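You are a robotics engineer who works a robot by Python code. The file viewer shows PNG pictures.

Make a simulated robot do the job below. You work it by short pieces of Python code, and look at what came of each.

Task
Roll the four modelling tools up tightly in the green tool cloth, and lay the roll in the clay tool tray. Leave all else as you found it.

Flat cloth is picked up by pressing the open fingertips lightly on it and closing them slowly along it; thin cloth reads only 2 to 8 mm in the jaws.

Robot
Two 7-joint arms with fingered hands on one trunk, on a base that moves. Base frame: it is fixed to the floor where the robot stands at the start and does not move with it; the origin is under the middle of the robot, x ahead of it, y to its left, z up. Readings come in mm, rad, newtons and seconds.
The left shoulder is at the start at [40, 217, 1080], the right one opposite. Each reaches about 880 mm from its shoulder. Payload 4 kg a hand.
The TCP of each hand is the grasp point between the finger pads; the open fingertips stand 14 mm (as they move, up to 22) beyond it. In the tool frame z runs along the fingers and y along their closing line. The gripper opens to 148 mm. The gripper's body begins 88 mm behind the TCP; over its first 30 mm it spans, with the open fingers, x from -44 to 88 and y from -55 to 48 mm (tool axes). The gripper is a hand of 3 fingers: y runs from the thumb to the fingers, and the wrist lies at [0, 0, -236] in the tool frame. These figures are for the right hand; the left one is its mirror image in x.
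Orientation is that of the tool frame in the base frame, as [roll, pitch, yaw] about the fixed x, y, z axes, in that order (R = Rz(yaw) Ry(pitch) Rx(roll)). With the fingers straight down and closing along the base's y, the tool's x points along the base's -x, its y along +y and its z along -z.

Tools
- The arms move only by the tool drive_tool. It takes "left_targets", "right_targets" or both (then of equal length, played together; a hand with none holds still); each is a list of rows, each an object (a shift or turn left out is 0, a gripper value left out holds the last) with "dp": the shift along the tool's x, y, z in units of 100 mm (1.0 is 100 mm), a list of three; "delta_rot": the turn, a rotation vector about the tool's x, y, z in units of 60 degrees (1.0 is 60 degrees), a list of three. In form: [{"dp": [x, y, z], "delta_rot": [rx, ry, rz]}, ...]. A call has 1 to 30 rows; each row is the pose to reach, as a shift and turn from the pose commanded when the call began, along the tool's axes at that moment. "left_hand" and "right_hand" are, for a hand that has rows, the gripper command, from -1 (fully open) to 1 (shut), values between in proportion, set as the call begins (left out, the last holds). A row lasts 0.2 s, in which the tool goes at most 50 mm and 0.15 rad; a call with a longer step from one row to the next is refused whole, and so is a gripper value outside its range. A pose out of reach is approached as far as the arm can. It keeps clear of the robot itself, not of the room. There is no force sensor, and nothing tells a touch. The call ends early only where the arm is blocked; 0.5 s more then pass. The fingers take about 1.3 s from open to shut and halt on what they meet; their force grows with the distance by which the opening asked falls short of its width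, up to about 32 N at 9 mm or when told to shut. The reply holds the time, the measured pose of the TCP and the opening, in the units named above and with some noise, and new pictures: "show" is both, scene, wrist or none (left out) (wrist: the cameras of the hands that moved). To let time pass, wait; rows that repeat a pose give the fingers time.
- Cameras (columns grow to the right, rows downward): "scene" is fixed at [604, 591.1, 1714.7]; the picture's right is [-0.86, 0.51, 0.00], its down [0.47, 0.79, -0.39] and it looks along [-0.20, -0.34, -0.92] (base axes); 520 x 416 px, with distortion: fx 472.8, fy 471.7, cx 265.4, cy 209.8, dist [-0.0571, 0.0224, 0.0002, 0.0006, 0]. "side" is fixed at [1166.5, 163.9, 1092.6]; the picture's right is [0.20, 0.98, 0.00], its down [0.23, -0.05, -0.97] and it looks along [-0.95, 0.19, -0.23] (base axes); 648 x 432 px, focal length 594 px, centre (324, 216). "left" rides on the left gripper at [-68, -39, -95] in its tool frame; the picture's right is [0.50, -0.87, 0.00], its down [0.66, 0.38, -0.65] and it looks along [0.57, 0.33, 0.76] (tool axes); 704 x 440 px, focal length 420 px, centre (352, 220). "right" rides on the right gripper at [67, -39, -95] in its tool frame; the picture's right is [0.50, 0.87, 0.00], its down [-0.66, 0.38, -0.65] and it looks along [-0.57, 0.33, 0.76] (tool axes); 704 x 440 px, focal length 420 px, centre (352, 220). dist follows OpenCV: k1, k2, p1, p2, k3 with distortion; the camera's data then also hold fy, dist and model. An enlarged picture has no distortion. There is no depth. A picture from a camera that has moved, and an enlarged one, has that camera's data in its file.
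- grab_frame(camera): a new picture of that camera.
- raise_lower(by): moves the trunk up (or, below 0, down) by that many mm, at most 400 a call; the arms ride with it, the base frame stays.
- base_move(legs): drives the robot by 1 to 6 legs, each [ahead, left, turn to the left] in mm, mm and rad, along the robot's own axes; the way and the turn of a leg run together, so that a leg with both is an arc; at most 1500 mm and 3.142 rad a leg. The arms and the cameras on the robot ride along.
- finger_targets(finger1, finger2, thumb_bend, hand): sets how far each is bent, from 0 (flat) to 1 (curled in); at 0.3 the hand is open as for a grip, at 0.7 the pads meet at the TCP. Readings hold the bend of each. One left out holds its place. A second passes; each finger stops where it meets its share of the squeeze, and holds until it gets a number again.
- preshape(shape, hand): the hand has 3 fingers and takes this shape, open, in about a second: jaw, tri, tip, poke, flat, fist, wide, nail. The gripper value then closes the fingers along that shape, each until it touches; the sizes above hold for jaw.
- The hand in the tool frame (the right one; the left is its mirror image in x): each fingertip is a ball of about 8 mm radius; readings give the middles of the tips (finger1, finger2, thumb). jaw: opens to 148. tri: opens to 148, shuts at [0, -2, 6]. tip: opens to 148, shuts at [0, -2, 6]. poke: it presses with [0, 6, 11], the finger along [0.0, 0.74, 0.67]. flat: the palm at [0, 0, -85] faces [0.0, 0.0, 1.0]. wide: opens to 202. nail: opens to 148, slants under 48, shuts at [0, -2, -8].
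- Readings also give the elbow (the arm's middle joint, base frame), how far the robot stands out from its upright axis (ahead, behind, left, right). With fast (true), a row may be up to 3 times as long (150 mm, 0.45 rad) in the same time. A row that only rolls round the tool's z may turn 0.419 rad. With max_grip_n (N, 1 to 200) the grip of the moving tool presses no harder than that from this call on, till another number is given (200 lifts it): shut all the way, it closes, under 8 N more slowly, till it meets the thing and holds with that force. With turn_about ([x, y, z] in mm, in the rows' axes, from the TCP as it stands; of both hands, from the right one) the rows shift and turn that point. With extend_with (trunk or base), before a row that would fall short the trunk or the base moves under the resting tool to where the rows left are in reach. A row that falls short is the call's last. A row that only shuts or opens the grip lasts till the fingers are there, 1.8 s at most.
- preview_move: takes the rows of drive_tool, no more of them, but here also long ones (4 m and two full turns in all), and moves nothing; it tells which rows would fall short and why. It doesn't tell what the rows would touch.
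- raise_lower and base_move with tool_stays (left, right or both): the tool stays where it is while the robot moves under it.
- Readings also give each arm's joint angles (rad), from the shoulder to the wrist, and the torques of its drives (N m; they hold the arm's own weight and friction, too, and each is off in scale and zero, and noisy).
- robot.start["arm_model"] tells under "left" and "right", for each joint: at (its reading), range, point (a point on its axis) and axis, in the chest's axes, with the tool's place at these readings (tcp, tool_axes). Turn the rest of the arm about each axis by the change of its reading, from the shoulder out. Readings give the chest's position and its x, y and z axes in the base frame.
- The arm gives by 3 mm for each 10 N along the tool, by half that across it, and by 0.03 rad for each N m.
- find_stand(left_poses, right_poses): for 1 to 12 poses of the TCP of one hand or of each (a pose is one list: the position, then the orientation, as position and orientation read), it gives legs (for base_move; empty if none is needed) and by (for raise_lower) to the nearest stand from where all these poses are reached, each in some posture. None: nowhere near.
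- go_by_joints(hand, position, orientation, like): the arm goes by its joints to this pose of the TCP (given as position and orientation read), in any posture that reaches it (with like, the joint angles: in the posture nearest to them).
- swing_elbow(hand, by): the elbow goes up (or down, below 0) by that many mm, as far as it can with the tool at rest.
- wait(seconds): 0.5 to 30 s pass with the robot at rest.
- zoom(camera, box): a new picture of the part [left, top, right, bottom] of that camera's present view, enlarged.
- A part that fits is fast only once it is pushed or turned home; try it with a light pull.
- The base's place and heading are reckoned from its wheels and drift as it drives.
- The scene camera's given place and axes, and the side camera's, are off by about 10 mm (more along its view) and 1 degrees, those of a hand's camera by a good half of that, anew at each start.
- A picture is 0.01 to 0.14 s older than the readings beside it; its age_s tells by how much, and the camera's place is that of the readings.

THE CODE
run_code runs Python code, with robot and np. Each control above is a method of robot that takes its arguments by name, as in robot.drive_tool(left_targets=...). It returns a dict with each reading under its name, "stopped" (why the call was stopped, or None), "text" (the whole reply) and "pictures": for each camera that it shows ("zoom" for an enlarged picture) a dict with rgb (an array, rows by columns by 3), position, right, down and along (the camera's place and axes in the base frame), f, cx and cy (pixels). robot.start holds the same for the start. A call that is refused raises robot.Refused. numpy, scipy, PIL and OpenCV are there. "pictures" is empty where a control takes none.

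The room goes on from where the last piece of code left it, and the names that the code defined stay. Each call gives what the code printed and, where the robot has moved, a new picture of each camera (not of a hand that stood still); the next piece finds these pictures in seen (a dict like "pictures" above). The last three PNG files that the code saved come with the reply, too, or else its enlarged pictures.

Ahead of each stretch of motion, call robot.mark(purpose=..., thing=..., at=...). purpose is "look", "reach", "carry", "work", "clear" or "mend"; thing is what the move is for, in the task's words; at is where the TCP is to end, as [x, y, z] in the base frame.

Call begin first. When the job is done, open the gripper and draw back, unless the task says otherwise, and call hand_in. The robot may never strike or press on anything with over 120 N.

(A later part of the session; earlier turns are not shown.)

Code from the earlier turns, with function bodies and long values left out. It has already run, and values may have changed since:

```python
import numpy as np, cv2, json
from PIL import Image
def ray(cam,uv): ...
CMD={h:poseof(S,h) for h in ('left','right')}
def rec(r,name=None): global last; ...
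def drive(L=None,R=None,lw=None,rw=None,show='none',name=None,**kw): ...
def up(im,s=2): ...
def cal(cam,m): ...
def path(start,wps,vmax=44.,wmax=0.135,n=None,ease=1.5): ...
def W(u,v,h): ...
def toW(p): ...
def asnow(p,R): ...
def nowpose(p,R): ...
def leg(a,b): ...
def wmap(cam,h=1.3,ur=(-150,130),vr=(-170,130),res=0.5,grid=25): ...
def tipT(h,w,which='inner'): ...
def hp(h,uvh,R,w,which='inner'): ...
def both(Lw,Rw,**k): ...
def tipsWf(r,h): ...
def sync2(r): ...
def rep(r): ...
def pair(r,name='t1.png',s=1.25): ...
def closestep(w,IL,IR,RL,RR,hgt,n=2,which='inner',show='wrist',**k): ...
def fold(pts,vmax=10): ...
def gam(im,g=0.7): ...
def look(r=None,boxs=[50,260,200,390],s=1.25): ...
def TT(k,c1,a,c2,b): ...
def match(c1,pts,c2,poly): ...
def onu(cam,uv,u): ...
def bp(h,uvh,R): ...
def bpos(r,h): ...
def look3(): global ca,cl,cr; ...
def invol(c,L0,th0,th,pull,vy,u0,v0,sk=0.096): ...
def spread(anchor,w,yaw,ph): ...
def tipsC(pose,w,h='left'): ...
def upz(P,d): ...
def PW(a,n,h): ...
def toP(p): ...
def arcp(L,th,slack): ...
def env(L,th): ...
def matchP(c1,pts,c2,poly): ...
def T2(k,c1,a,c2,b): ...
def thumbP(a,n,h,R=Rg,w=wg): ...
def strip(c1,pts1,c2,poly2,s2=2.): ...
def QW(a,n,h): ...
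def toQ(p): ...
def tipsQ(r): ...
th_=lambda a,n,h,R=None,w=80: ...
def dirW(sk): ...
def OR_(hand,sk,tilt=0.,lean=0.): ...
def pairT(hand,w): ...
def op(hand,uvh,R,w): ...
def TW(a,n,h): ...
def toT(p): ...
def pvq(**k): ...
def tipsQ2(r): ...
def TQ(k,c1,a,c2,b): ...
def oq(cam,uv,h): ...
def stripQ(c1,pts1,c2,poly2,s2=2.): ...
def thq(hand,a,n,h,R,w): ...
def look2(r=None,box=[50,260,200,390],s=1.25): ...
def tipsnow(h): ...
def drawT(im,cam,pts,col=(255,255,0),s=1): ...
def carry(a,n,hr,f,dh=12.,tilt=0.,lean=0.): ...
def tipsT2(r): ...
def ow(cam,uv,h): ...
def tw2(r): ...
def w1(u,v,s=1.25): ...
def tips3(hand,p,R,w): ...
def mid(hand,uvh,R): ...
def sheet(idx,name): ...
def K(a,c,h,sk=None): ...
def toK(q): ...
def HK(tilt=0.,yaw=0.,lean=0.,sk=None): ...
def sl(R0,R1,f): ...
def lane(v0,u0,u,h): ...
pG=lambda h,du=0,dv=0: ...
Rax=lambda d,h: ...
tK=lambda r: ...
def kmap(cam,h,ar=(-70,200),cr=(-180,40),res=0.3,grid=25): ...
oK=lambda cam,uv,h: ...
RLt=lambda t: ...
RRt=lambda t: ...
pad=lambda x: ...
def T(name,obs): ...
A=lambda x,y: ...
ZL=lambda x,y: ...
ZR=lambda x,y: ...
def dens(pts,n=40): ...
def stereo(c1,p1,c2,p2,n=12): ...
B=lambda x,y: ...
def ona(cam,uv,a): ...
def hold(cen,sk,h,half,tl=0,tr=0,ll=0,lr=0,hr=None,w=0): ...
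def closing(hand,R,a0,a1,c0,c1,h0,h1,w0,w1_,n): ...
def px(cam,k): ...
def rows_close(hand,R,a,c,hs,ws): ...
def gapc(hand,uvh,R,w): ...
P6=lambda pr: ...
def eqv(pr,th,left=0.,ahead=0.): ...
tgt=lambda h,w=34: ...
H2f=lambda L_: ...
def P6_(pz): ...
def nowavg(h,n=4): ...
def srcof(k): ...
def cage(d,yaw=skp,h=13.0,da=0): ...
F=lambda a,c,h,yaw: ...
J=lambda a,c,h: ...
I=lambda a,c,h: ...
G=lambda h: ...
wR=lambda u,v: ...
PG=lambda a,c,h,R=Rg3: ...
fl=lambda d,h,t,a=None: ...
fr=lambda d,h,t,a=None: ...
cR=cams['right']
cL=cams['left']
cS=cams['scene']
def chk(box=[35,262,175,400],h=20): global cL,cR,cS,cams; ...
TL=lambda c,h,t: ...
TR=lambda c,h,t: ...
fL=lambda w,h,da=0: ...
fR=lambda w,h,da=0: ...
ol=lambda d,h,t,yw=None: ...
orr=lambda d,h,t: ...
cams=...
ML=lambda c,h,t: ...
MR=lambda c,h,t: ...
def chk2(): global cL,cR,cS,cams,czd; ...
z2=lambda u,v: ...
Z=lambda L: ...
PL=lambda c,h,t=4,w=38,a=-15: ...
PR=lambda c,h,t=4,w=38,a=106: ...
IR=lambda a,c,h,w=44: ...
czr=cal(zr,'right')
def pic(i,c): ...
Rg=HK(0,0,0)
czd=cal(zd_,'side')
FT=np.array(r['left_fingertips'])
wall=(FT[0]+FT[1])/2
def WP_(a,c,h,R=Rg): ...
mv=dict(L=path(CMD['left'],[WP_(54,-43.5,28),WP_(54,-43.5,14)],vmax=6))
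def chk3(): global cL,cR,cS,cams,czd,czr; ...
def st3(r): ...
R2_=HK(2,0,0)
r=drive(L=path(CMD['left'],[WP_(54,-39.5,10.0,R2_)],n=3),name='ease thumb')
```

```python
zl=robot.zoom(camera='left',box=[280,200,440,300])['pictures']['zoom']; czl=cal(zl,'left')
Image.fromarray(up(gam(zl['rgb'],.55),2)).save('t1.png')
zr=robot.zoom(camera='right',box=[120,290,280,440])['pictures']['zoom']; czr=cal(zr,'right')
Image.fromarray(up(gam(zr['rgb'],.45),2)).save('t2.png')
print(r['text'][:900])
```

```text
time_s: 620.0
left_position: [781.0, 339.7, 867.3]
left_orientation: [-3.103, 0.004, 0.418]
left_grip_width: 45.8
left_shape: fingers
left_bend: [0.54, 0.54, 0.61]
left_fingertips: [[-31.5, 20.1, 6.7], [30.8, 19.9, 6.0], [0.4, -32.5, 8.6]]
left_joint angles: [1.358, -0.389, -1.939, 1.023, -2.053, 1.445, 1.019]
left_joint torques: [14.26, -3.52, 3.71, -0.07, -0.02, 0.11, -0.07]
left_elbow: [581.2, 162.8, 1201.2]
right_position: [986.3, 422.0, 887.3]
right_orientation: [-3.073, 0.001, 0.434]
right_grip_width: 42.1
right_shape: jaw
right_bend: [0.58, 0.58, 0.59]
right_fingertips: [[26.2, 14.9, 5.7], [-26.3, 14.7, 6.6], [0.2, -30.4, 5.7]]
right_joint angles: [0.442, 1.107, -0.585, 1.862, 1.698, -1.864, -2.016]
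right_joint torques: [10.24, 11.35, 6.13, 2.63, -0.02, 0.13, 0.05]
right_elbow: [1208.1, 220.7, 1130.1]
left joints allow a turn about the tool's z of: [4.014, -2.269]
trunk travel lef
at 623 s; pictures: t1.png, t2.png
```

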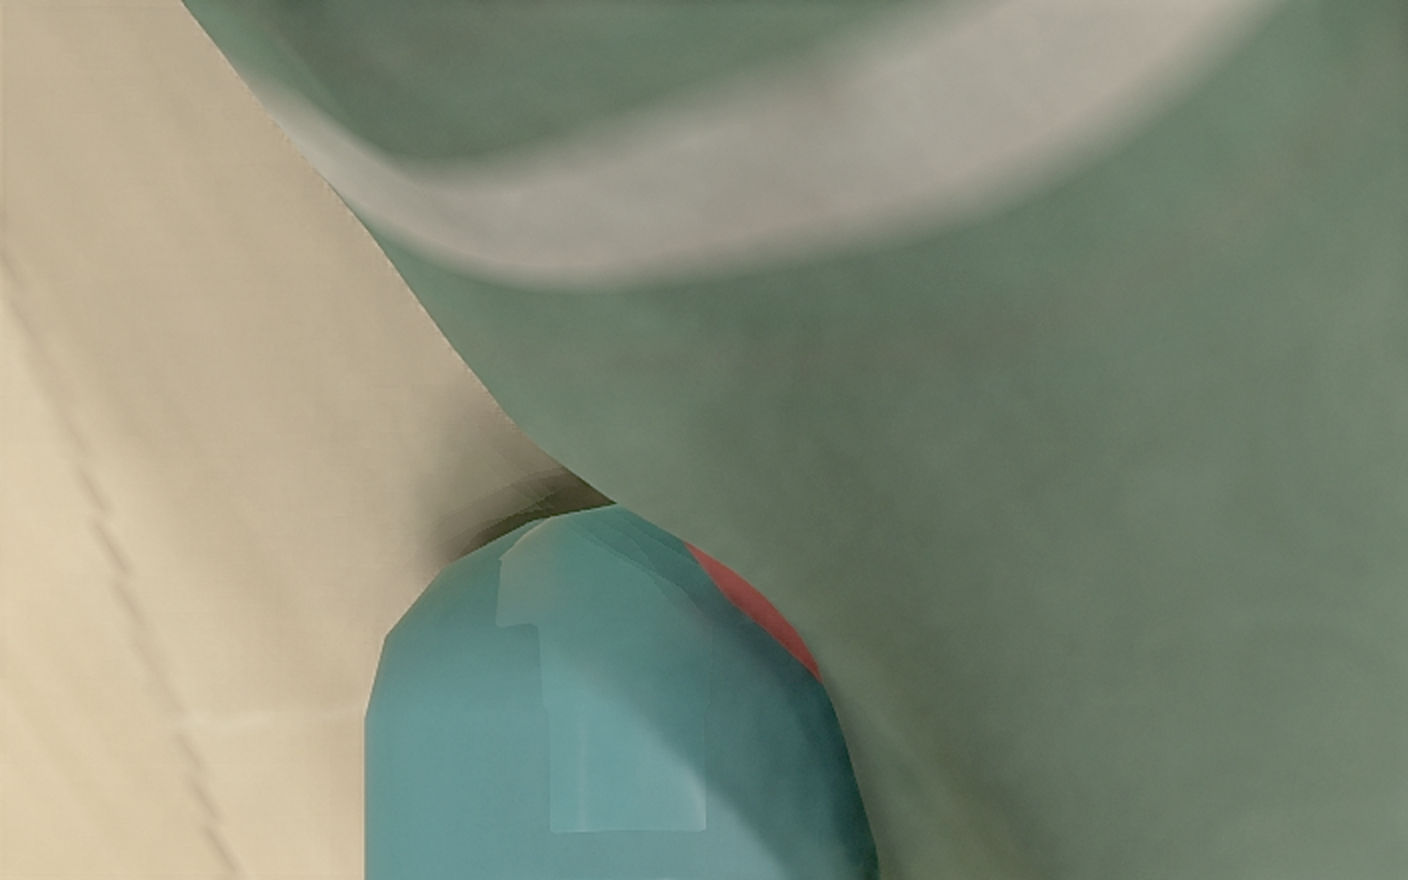

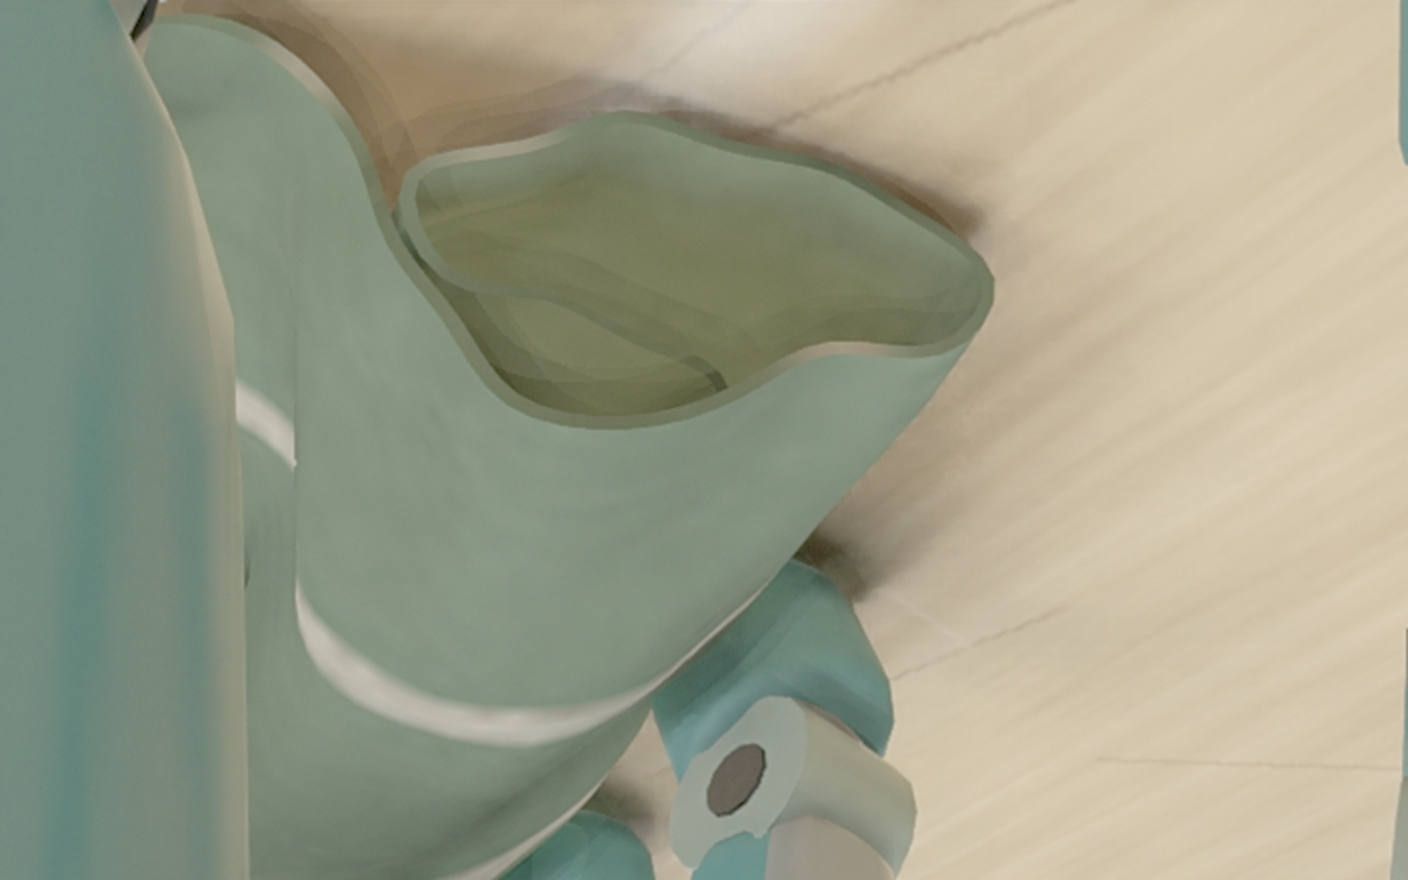

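```python
robot.mark(purpose='carry',thing='the roll',at=WP_(54,-39.5,19,R2_)[0].tolist())
r=drive(L=path(CMD['left'],[WP_(54,-39.5,19,R2_)],n=4),name='lift 8'); st3(r)
chk3()
```

```text
[[19.9, -42.4, 18.9], [84.9, -42.3, 18.5], [53.8, 6.8, 17.0]] gap 33.1 [0.54, 0.54, 0.62] [[-33.2, 19.5, 5.8], [31.8, 18.9, 5.9], [0.4, -29.9, 9.1]] [15.5, -3.6, 4.22, 0.07, -0.02, 0.05, -0.04] tcp h 25.2 cmd 25.7 624.8
at 625 s; pictures: scene, left, side, t1.png, t2.png, t3.png
```

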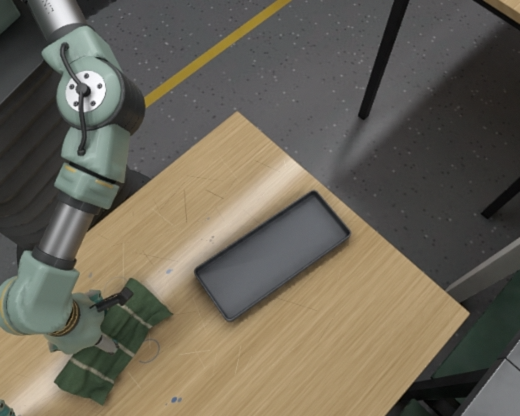

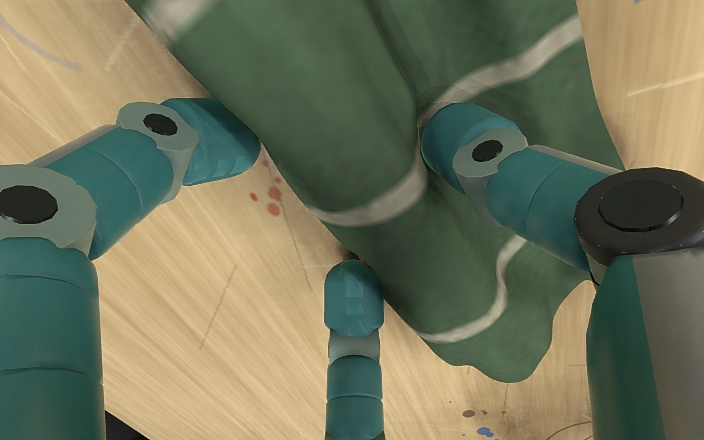

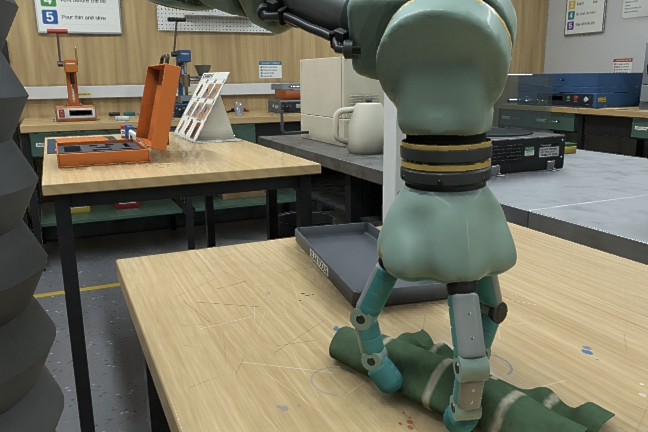

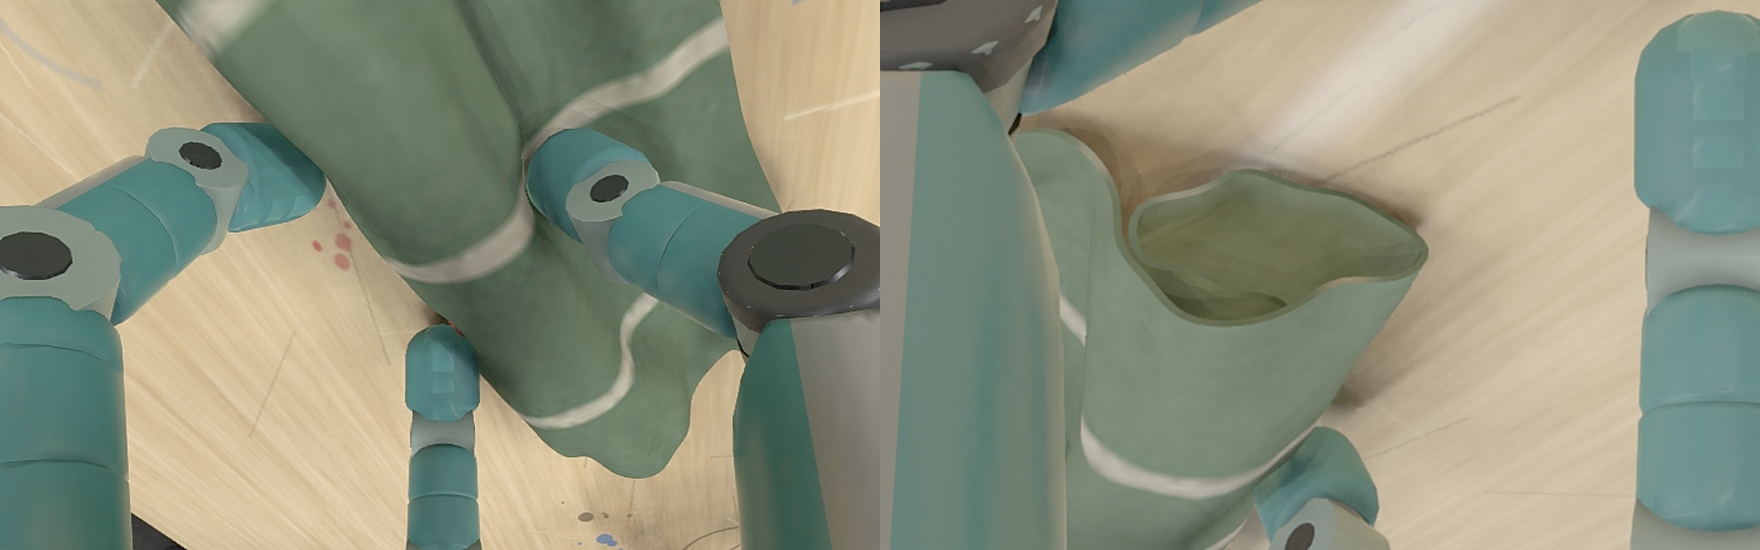

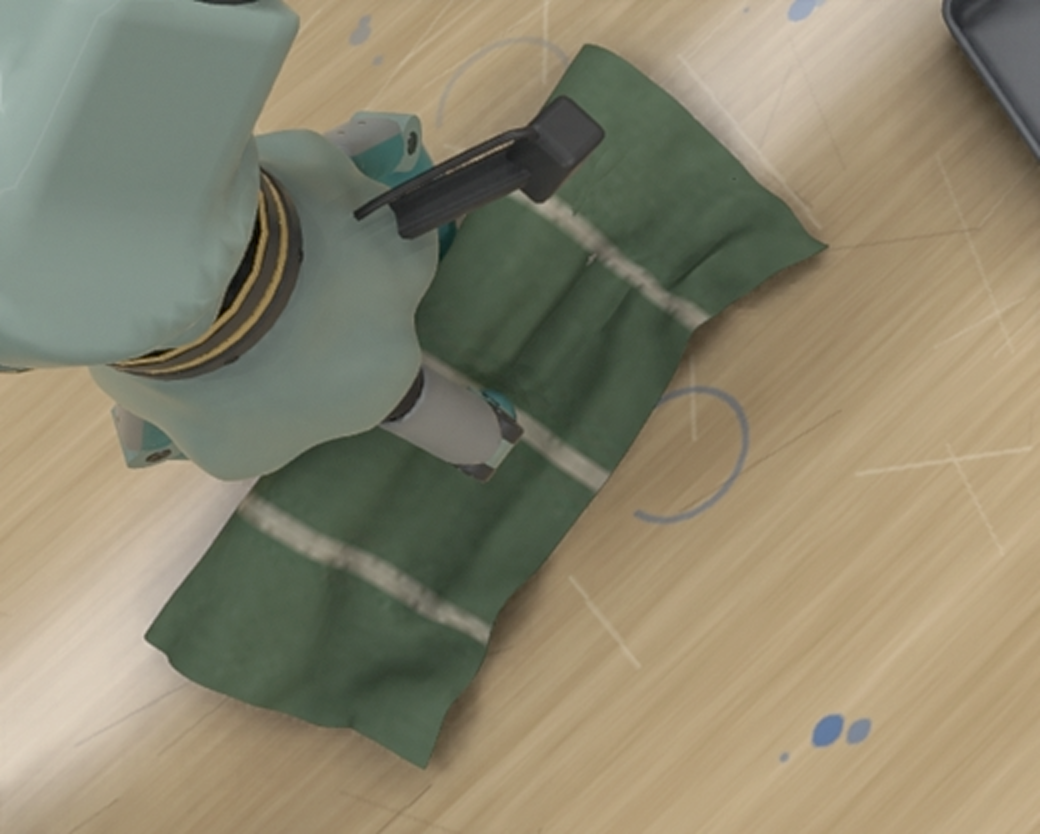

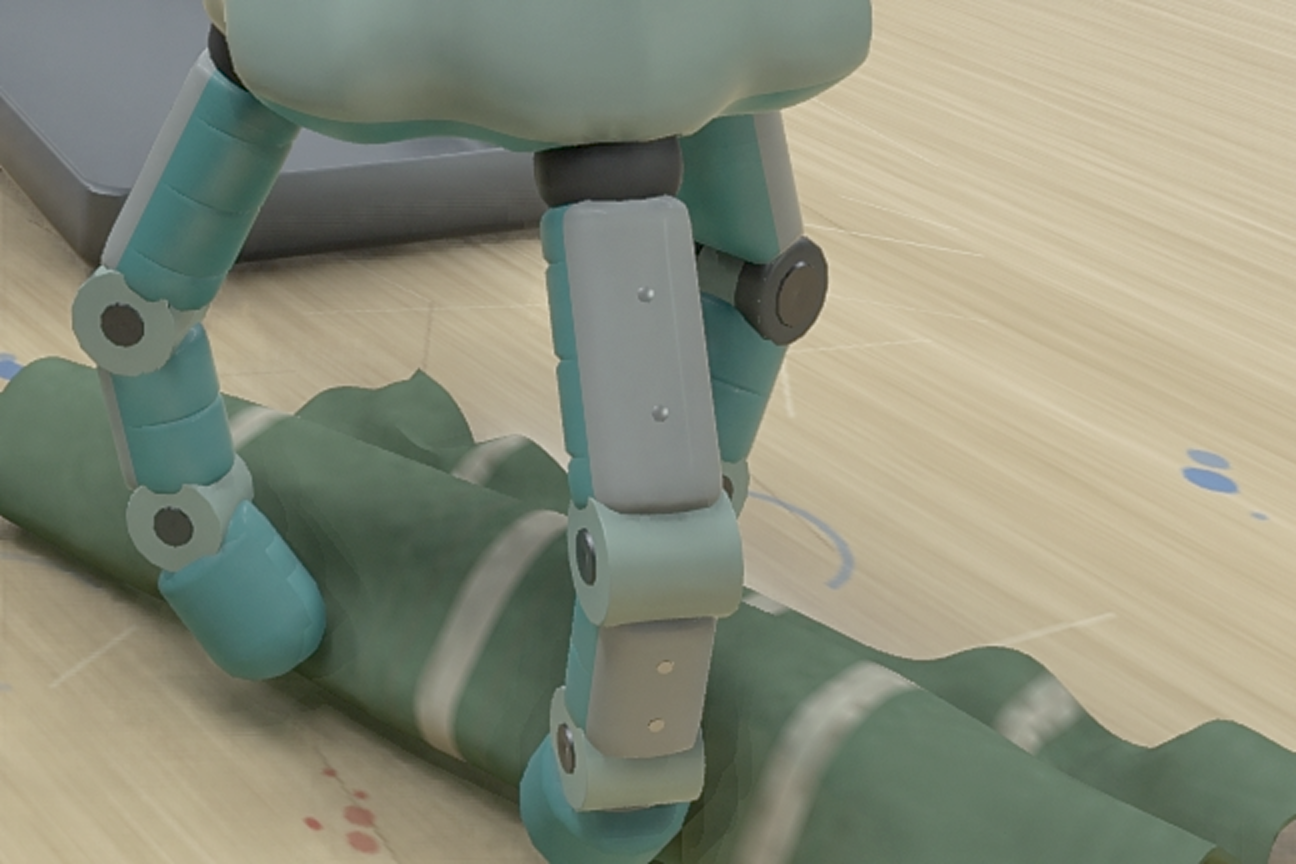

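```python
czl_old=czl
zl=robot.zoom(camera='left',box=[280,200,440,300])['pictures']['zoom']; czl=cal(zl,'left')
Image.fromarray(up(gam(zl['rgb'],.45),2)).save('t1.png')
zr=robot.zoom(camera='right',box=[120,290,280,440])['pictures']['zoom']; czr=cal(zr,'right')
Image.fromarray(up(gam(zr['rgb'],.45),2)).save('t2.png')
def onc(cam,uv,c):
    o,d=ray(cam,uv); o_=toK(toW(o)); d_=toK(toW(o+d))-o_
    return (o_+d_*(c-o_[1])/d_[1]).round(1)
print('old red',[[ona(czl_old,z2(*uv),a).tolist() for a in (78,82,86)] for uv in [(690,545),(820,680)]])
zd2=robot.zoom(camera='side',box=[320,310,503,432])['pictures']['zoom']; czd2=cal(zd2,'side')
Image.fromarray(up(gam(zd2['rgb'],.55),2)).save('t3.png')
```

```text
old red [[[78.0, -33.5, 8.4], [82.0, -35.6, 4.0], [86.0, -37.7, -0.5]], [[78.0, -28.6, 17.9], [82.0, -30.4, 13.8], [86.0, -32.3, 9.8]]]
at 625 s; pictures: t1.png, t2.png, t3.png
```

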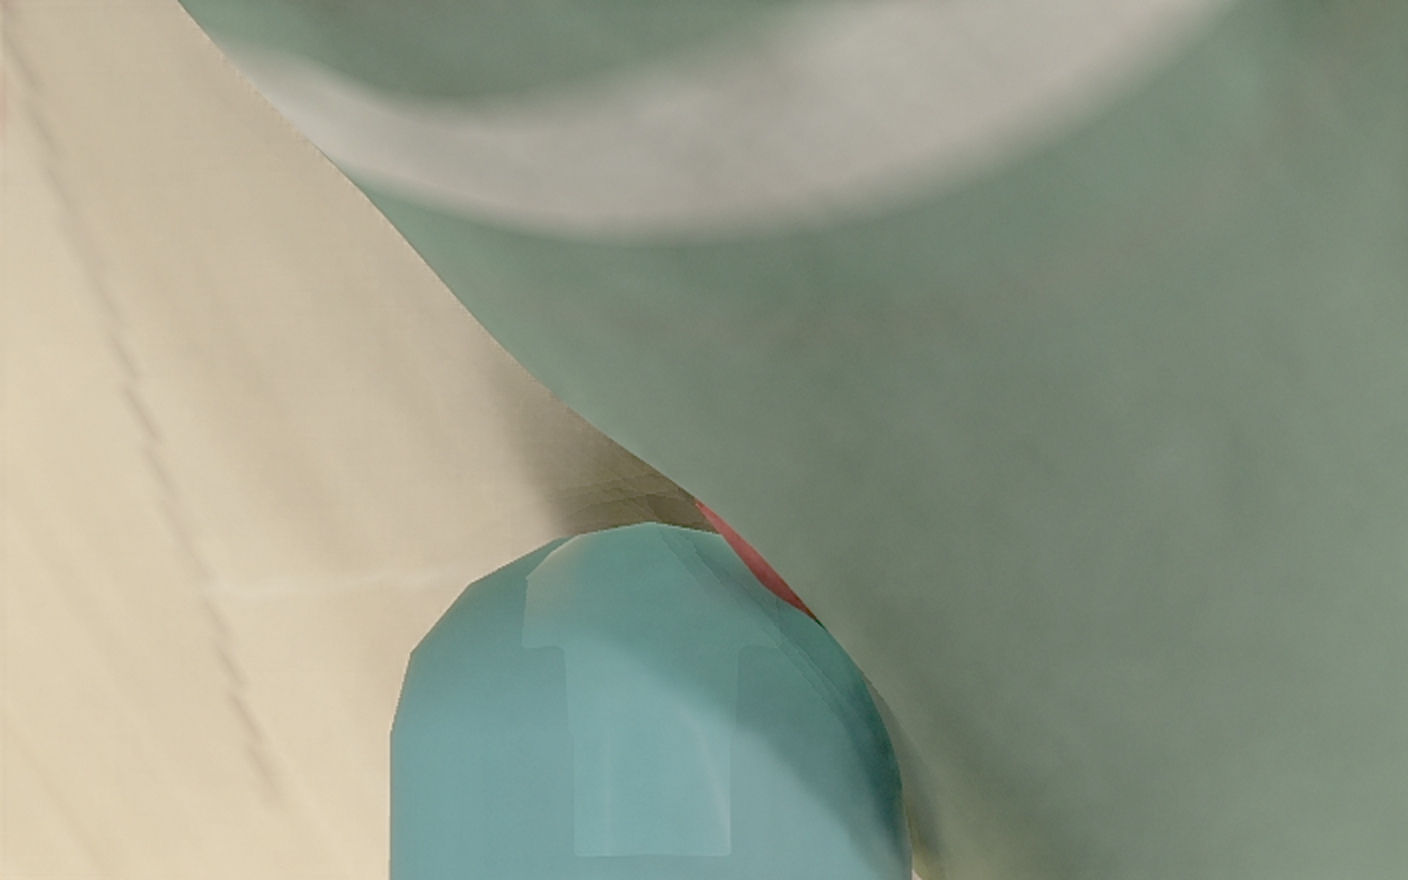

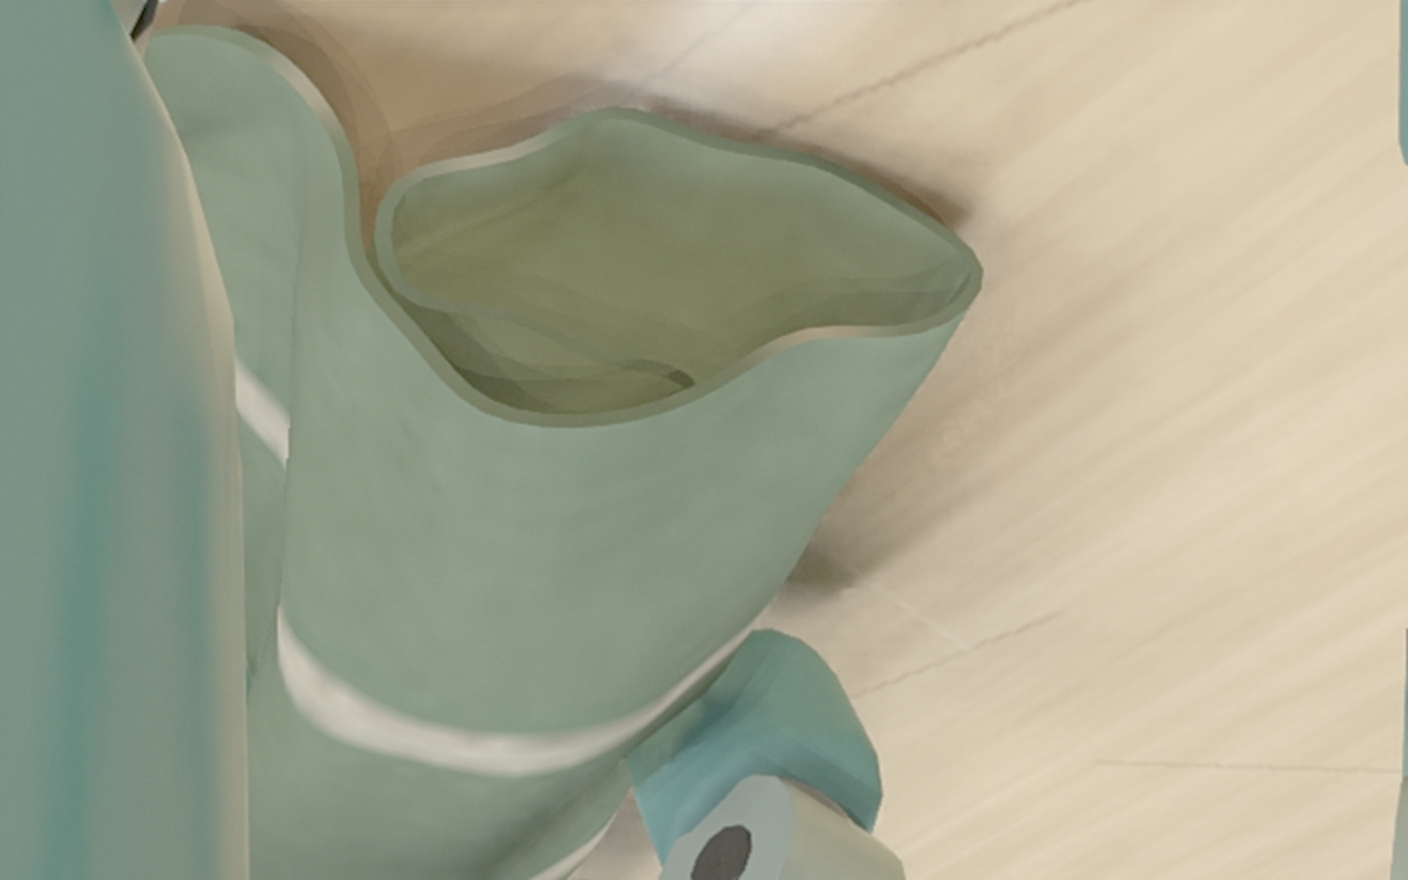

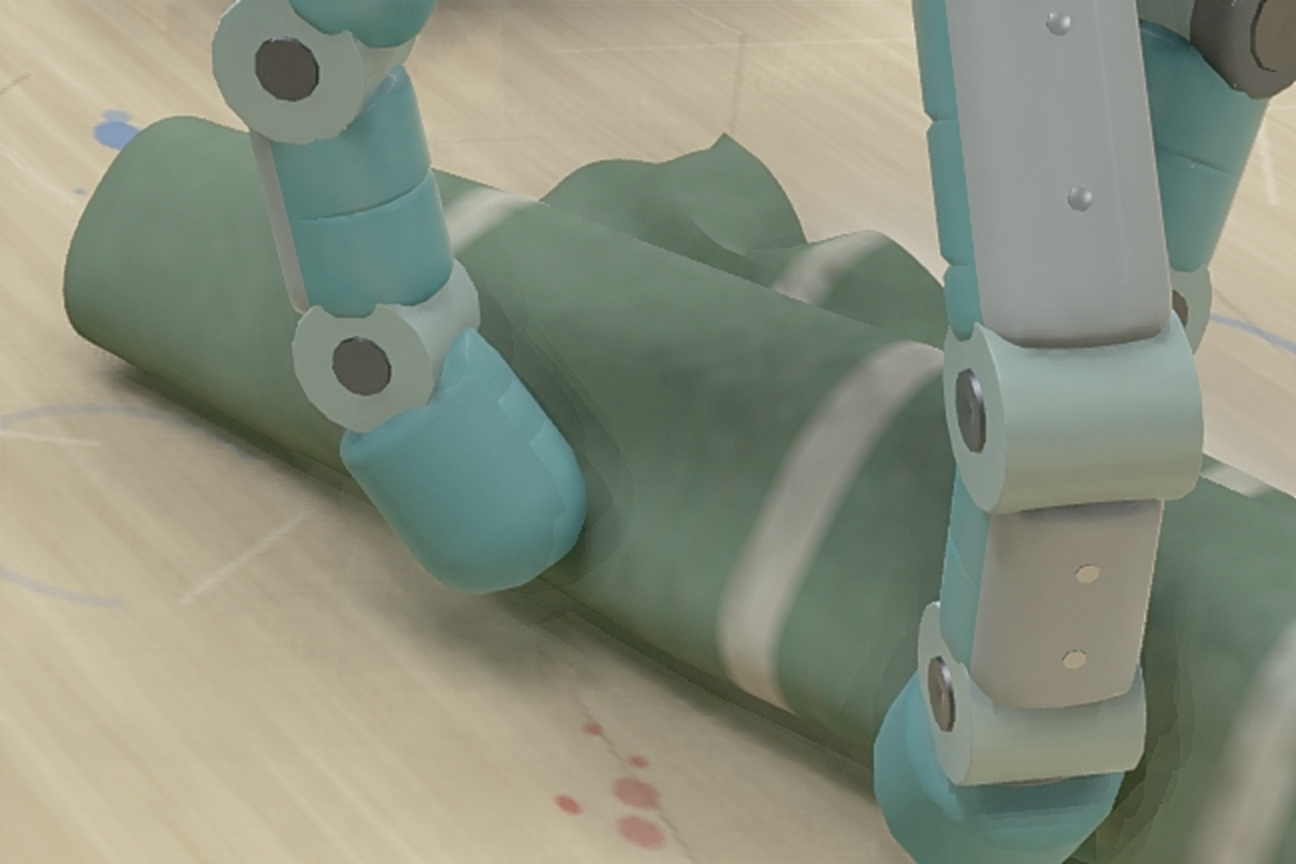

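```python
print('new red',[[ona(czl,z2(*uv),a).tolist() for a in (78,82,86)] for uv in [(697,502),(820,622)]])
R5_=HK(4.5,0,0)
r=drive(L=path(CMD['left'],[WP_(54,-39.0,8.8,R5_)],n=4),name='press under'); st3(r)
zl=robot.zoom(camera='left',box=[280,200,440,300])['pictures']['zoom']; czl=cal(zl,'left')
chk3()
```

```text
new red [[[78.0, -35.6, 13.6], [82.0, -37.7, 9.0], [86.0, -39.7, 4.5]], [[78.0, -30.8, 22.4], [82.0, -32.7, 18.2], [86.0, -34.5, 14.1]]]
[[22.5, -41.8, 13.3], [85.0, -40.4, 12.5], [53.2, 11.1, 11.9]] gap 36.2 [0.55, 0.55, 0.61] [[-31.6, 19.5, 4.9], [30.9, 17.9, 5.4], [-1.1, -33.3, 10.2]] [12.64, -2.91, 2.72, -0.28, -0.08, -0.08, -0.11] tcp h 19.5 cmd 16.3 626.1
at 626 s; pictures: scene, left, side, t1.png, t2.png, t3.png
```

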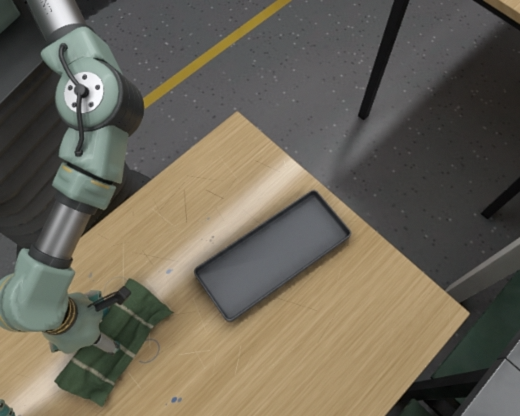

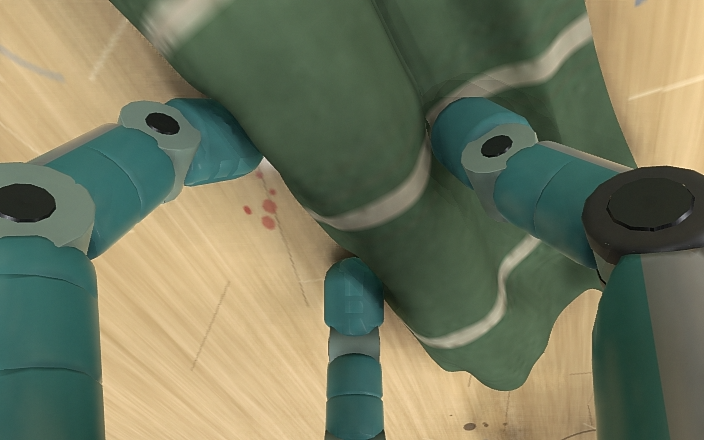

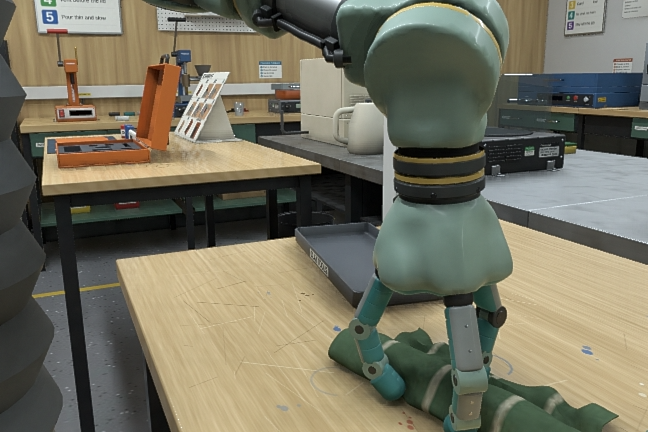

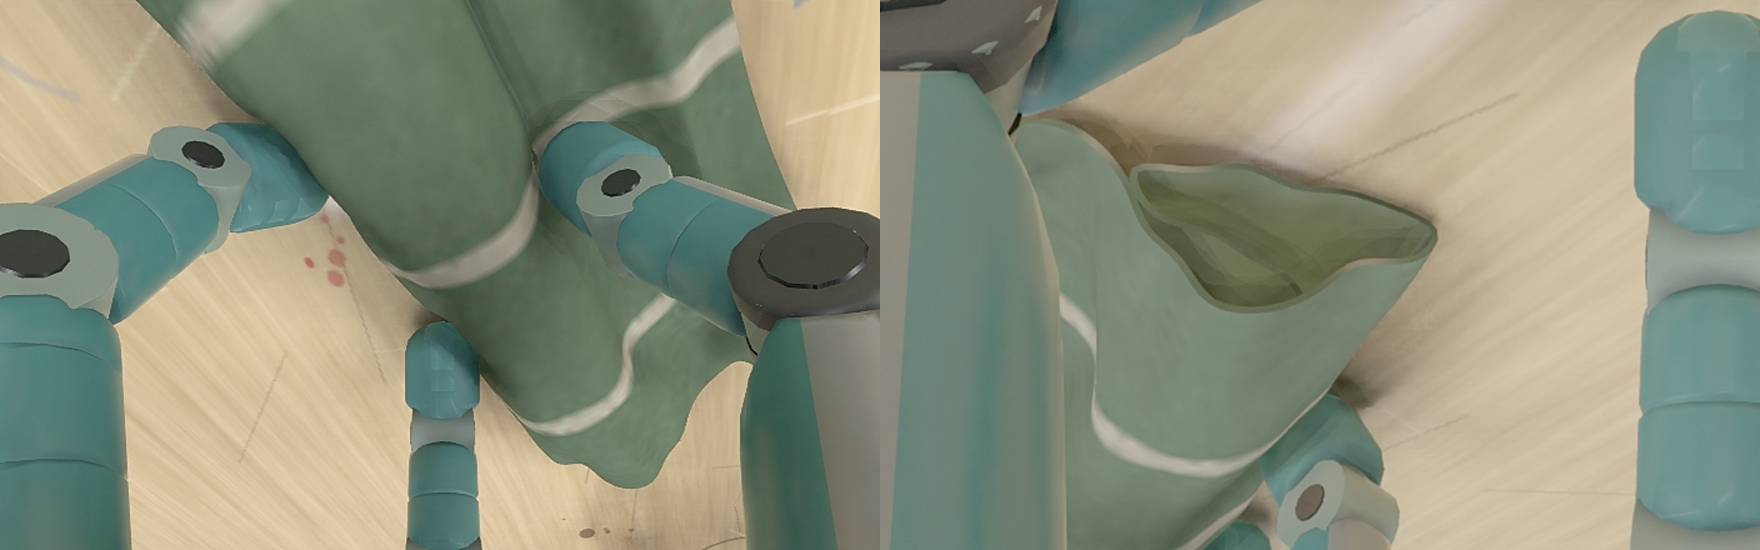

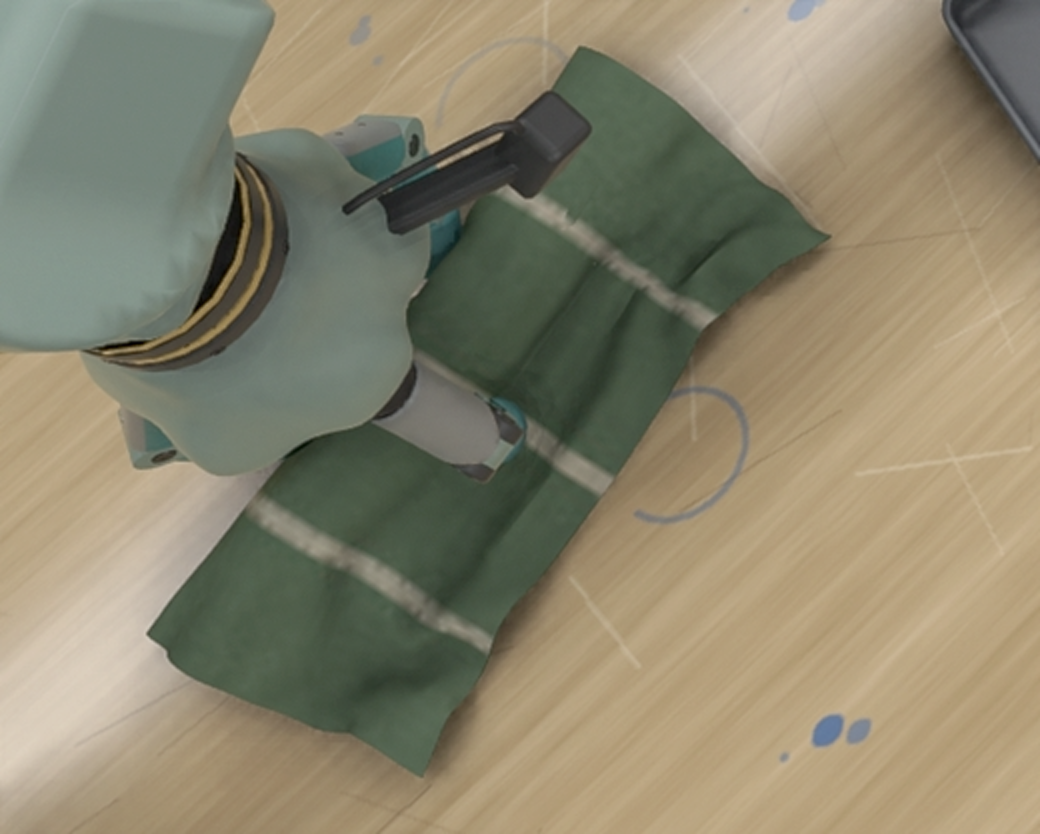

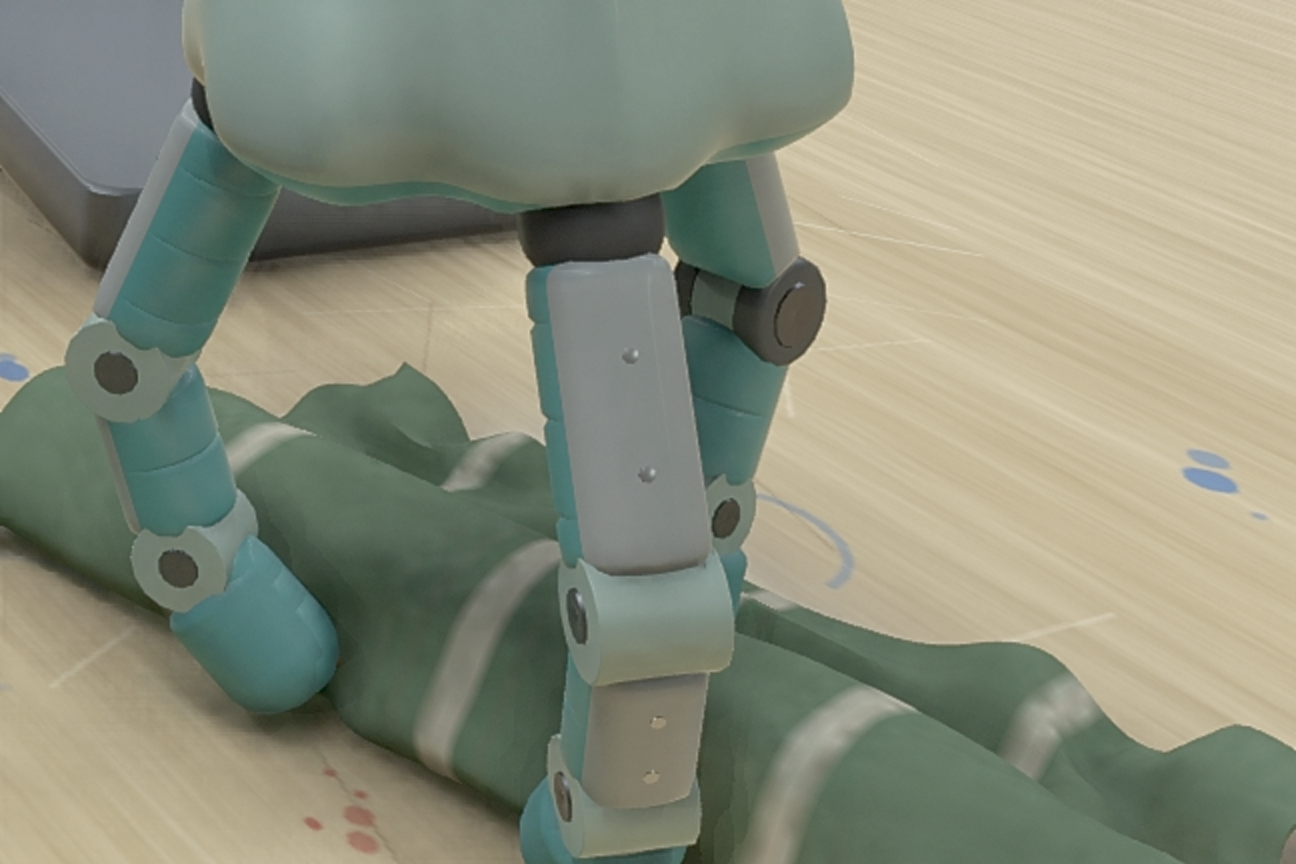

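```python
robot.mark(purpose='mend',thing='the roll: grip it at its top tool',at=WP_(54,-31,23,R5_)[0].tolist())
r=drive(L=path(CMD['left'],[WP_(54,-39.3,14,R5_),WP_(54,-37.5,19,R5_),WP_(54,-34,22,R5_),WP_(54,-31,23,R5_)],n=8),name='ride up'); st3(r)
chk3()
```

```text
[[22.5, -29.9, 23.4], [84.2, -30.6, 23.1], [53.4, 14.9, 23.1]] gap 29.1 [0.55, 0.55, 0.62] [[-30.7, 17.3, 5.8], [31.0, 17.6, 5.7], [-0.1, -27.5, 9.2]] [15.76, -3.09, 4.38, -0.36, -0.12, -0.05, -0.1] tcp h 30.3 cmd 30.5 628.2
at 628 s; pictures: scene, left, side, t1.png, t2.png, t3.png
```

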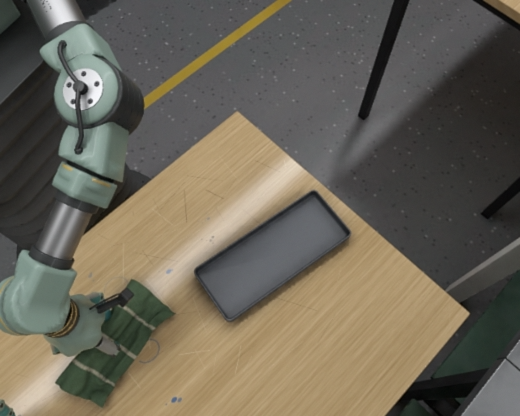

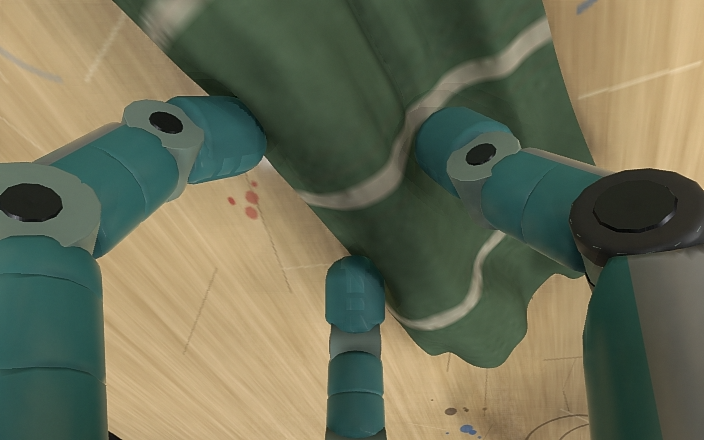

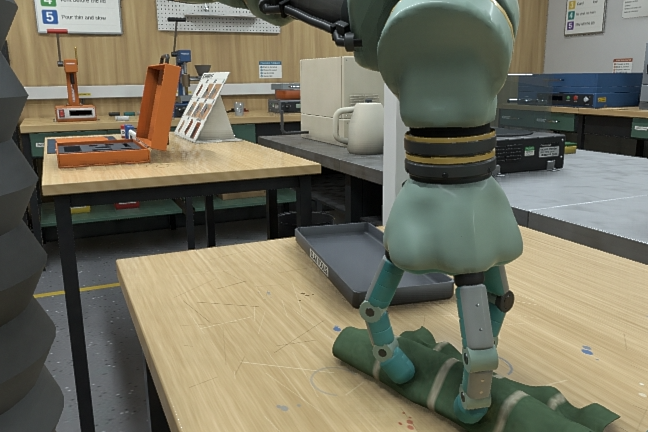

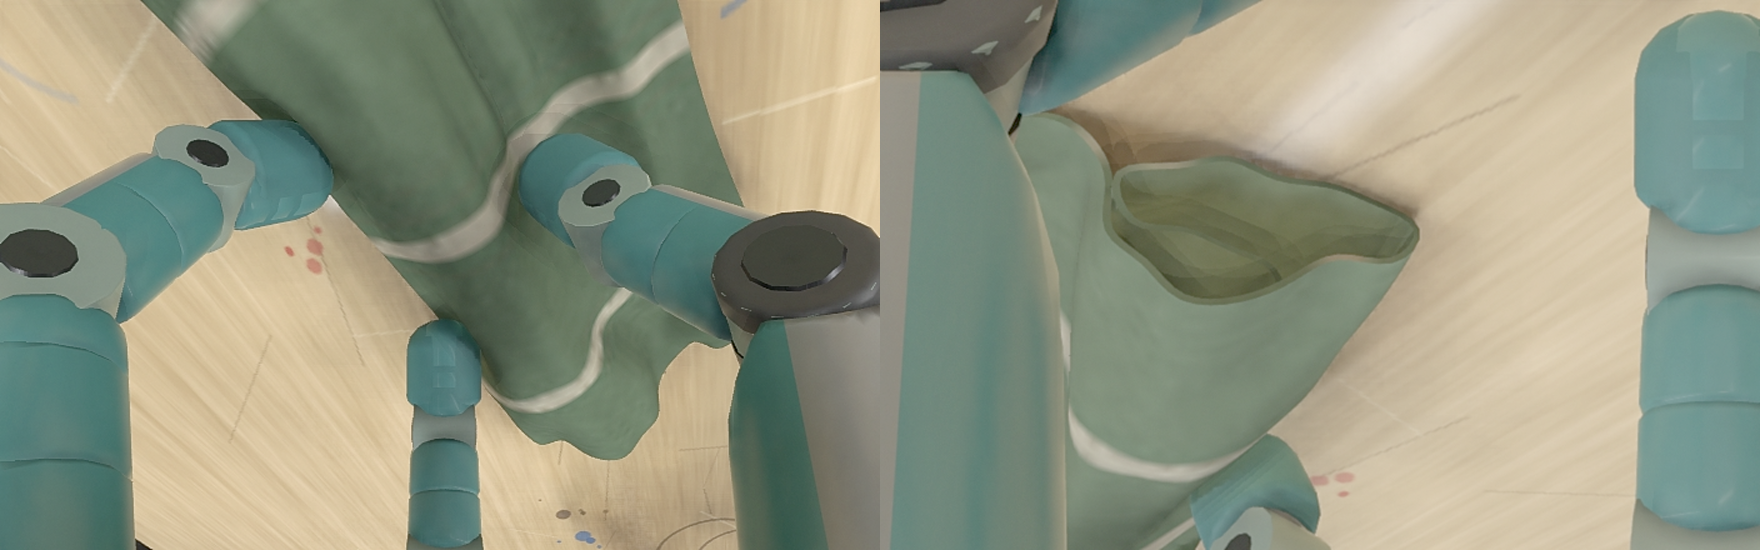

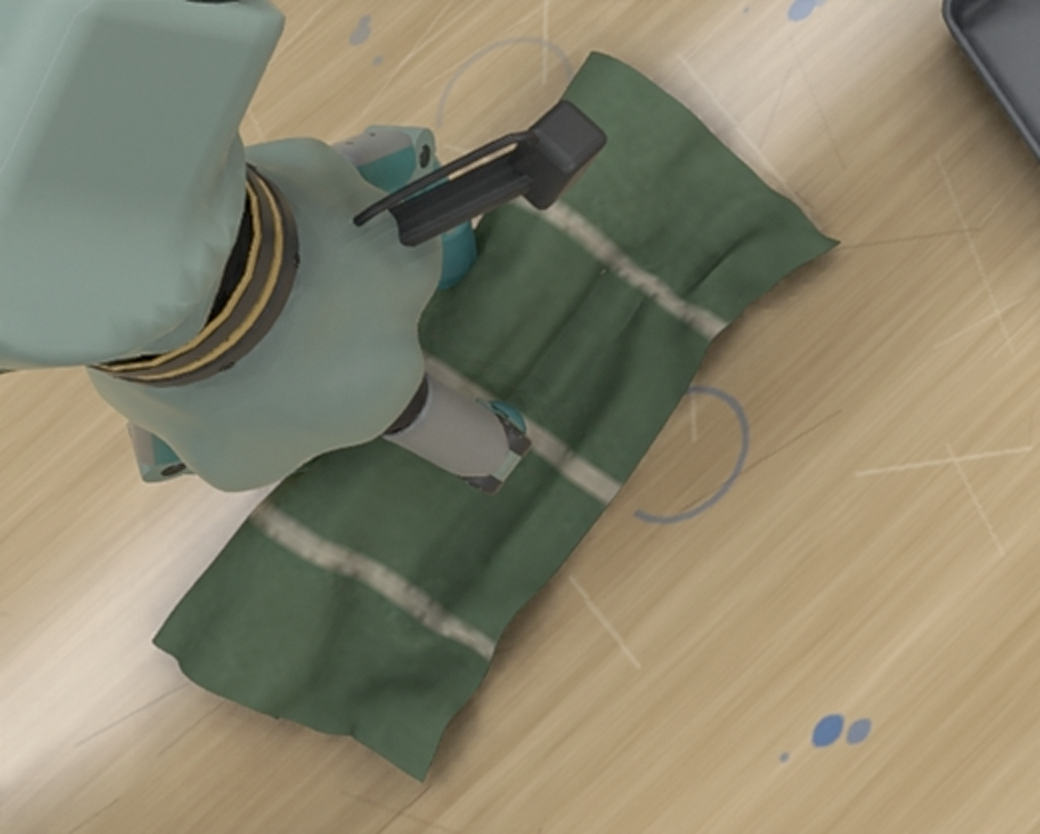

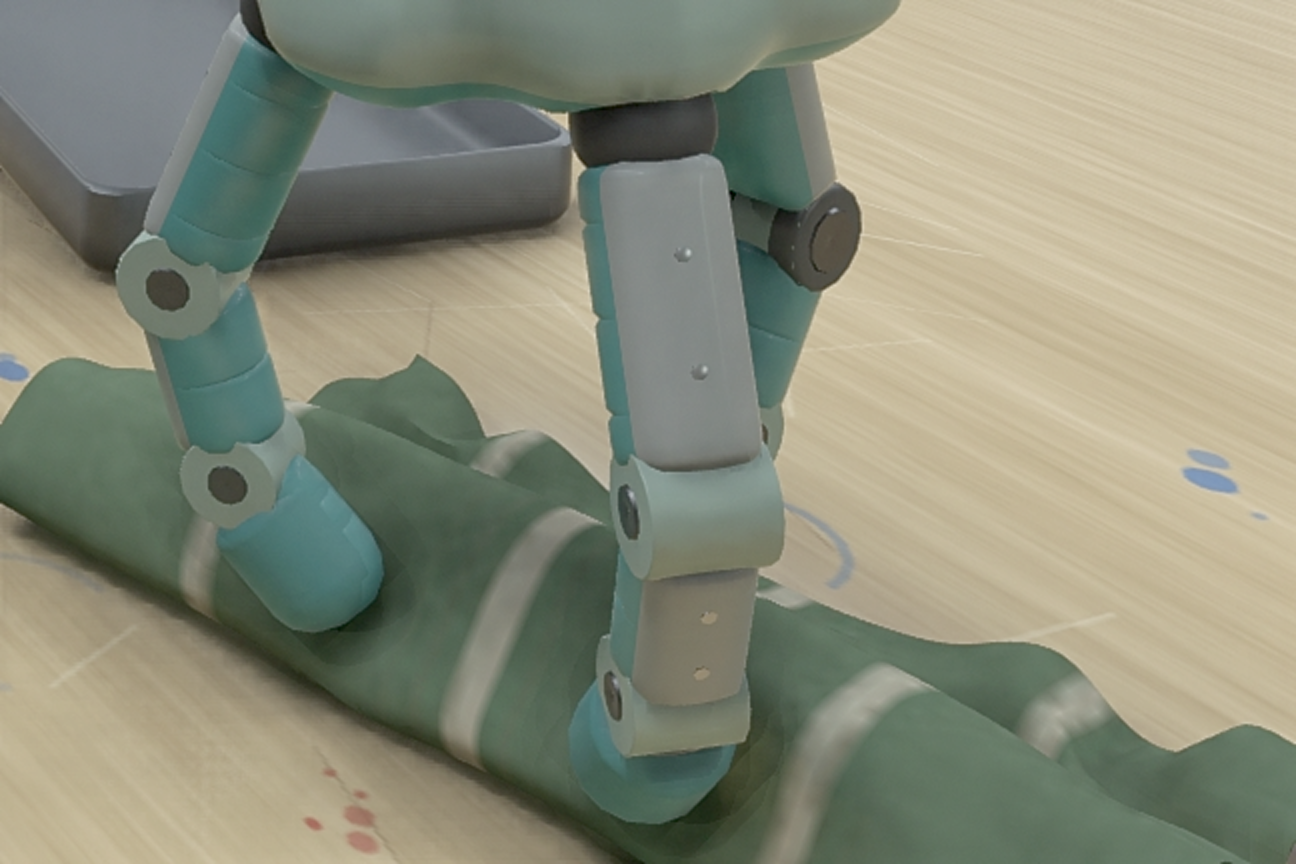

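```python
r=rec(robot.finger_targets(thumb_bend=0.8,hand='left'),'thumb close top'); st3(r)
chk3()
```

```text
[[22.9, -32.3, 23.8], [84.0, -31.5, 22.4], [53.4, -1.5, 27.1]] gap 14.4 [0.55, 0.55, 0.67] [[-30.2, 19.7, 5.3], [30.9, 18.6, 6.4], [0.1, -11.4, 4.1]] [15.89, -2.96, 4.09, 0.07, -0.05, 0.12, -0.05] tcp h 30.4 cmd 30.5 629.8
at 631 s; pictures: scene, left, side, t1.png, t2.png, t3.png
```

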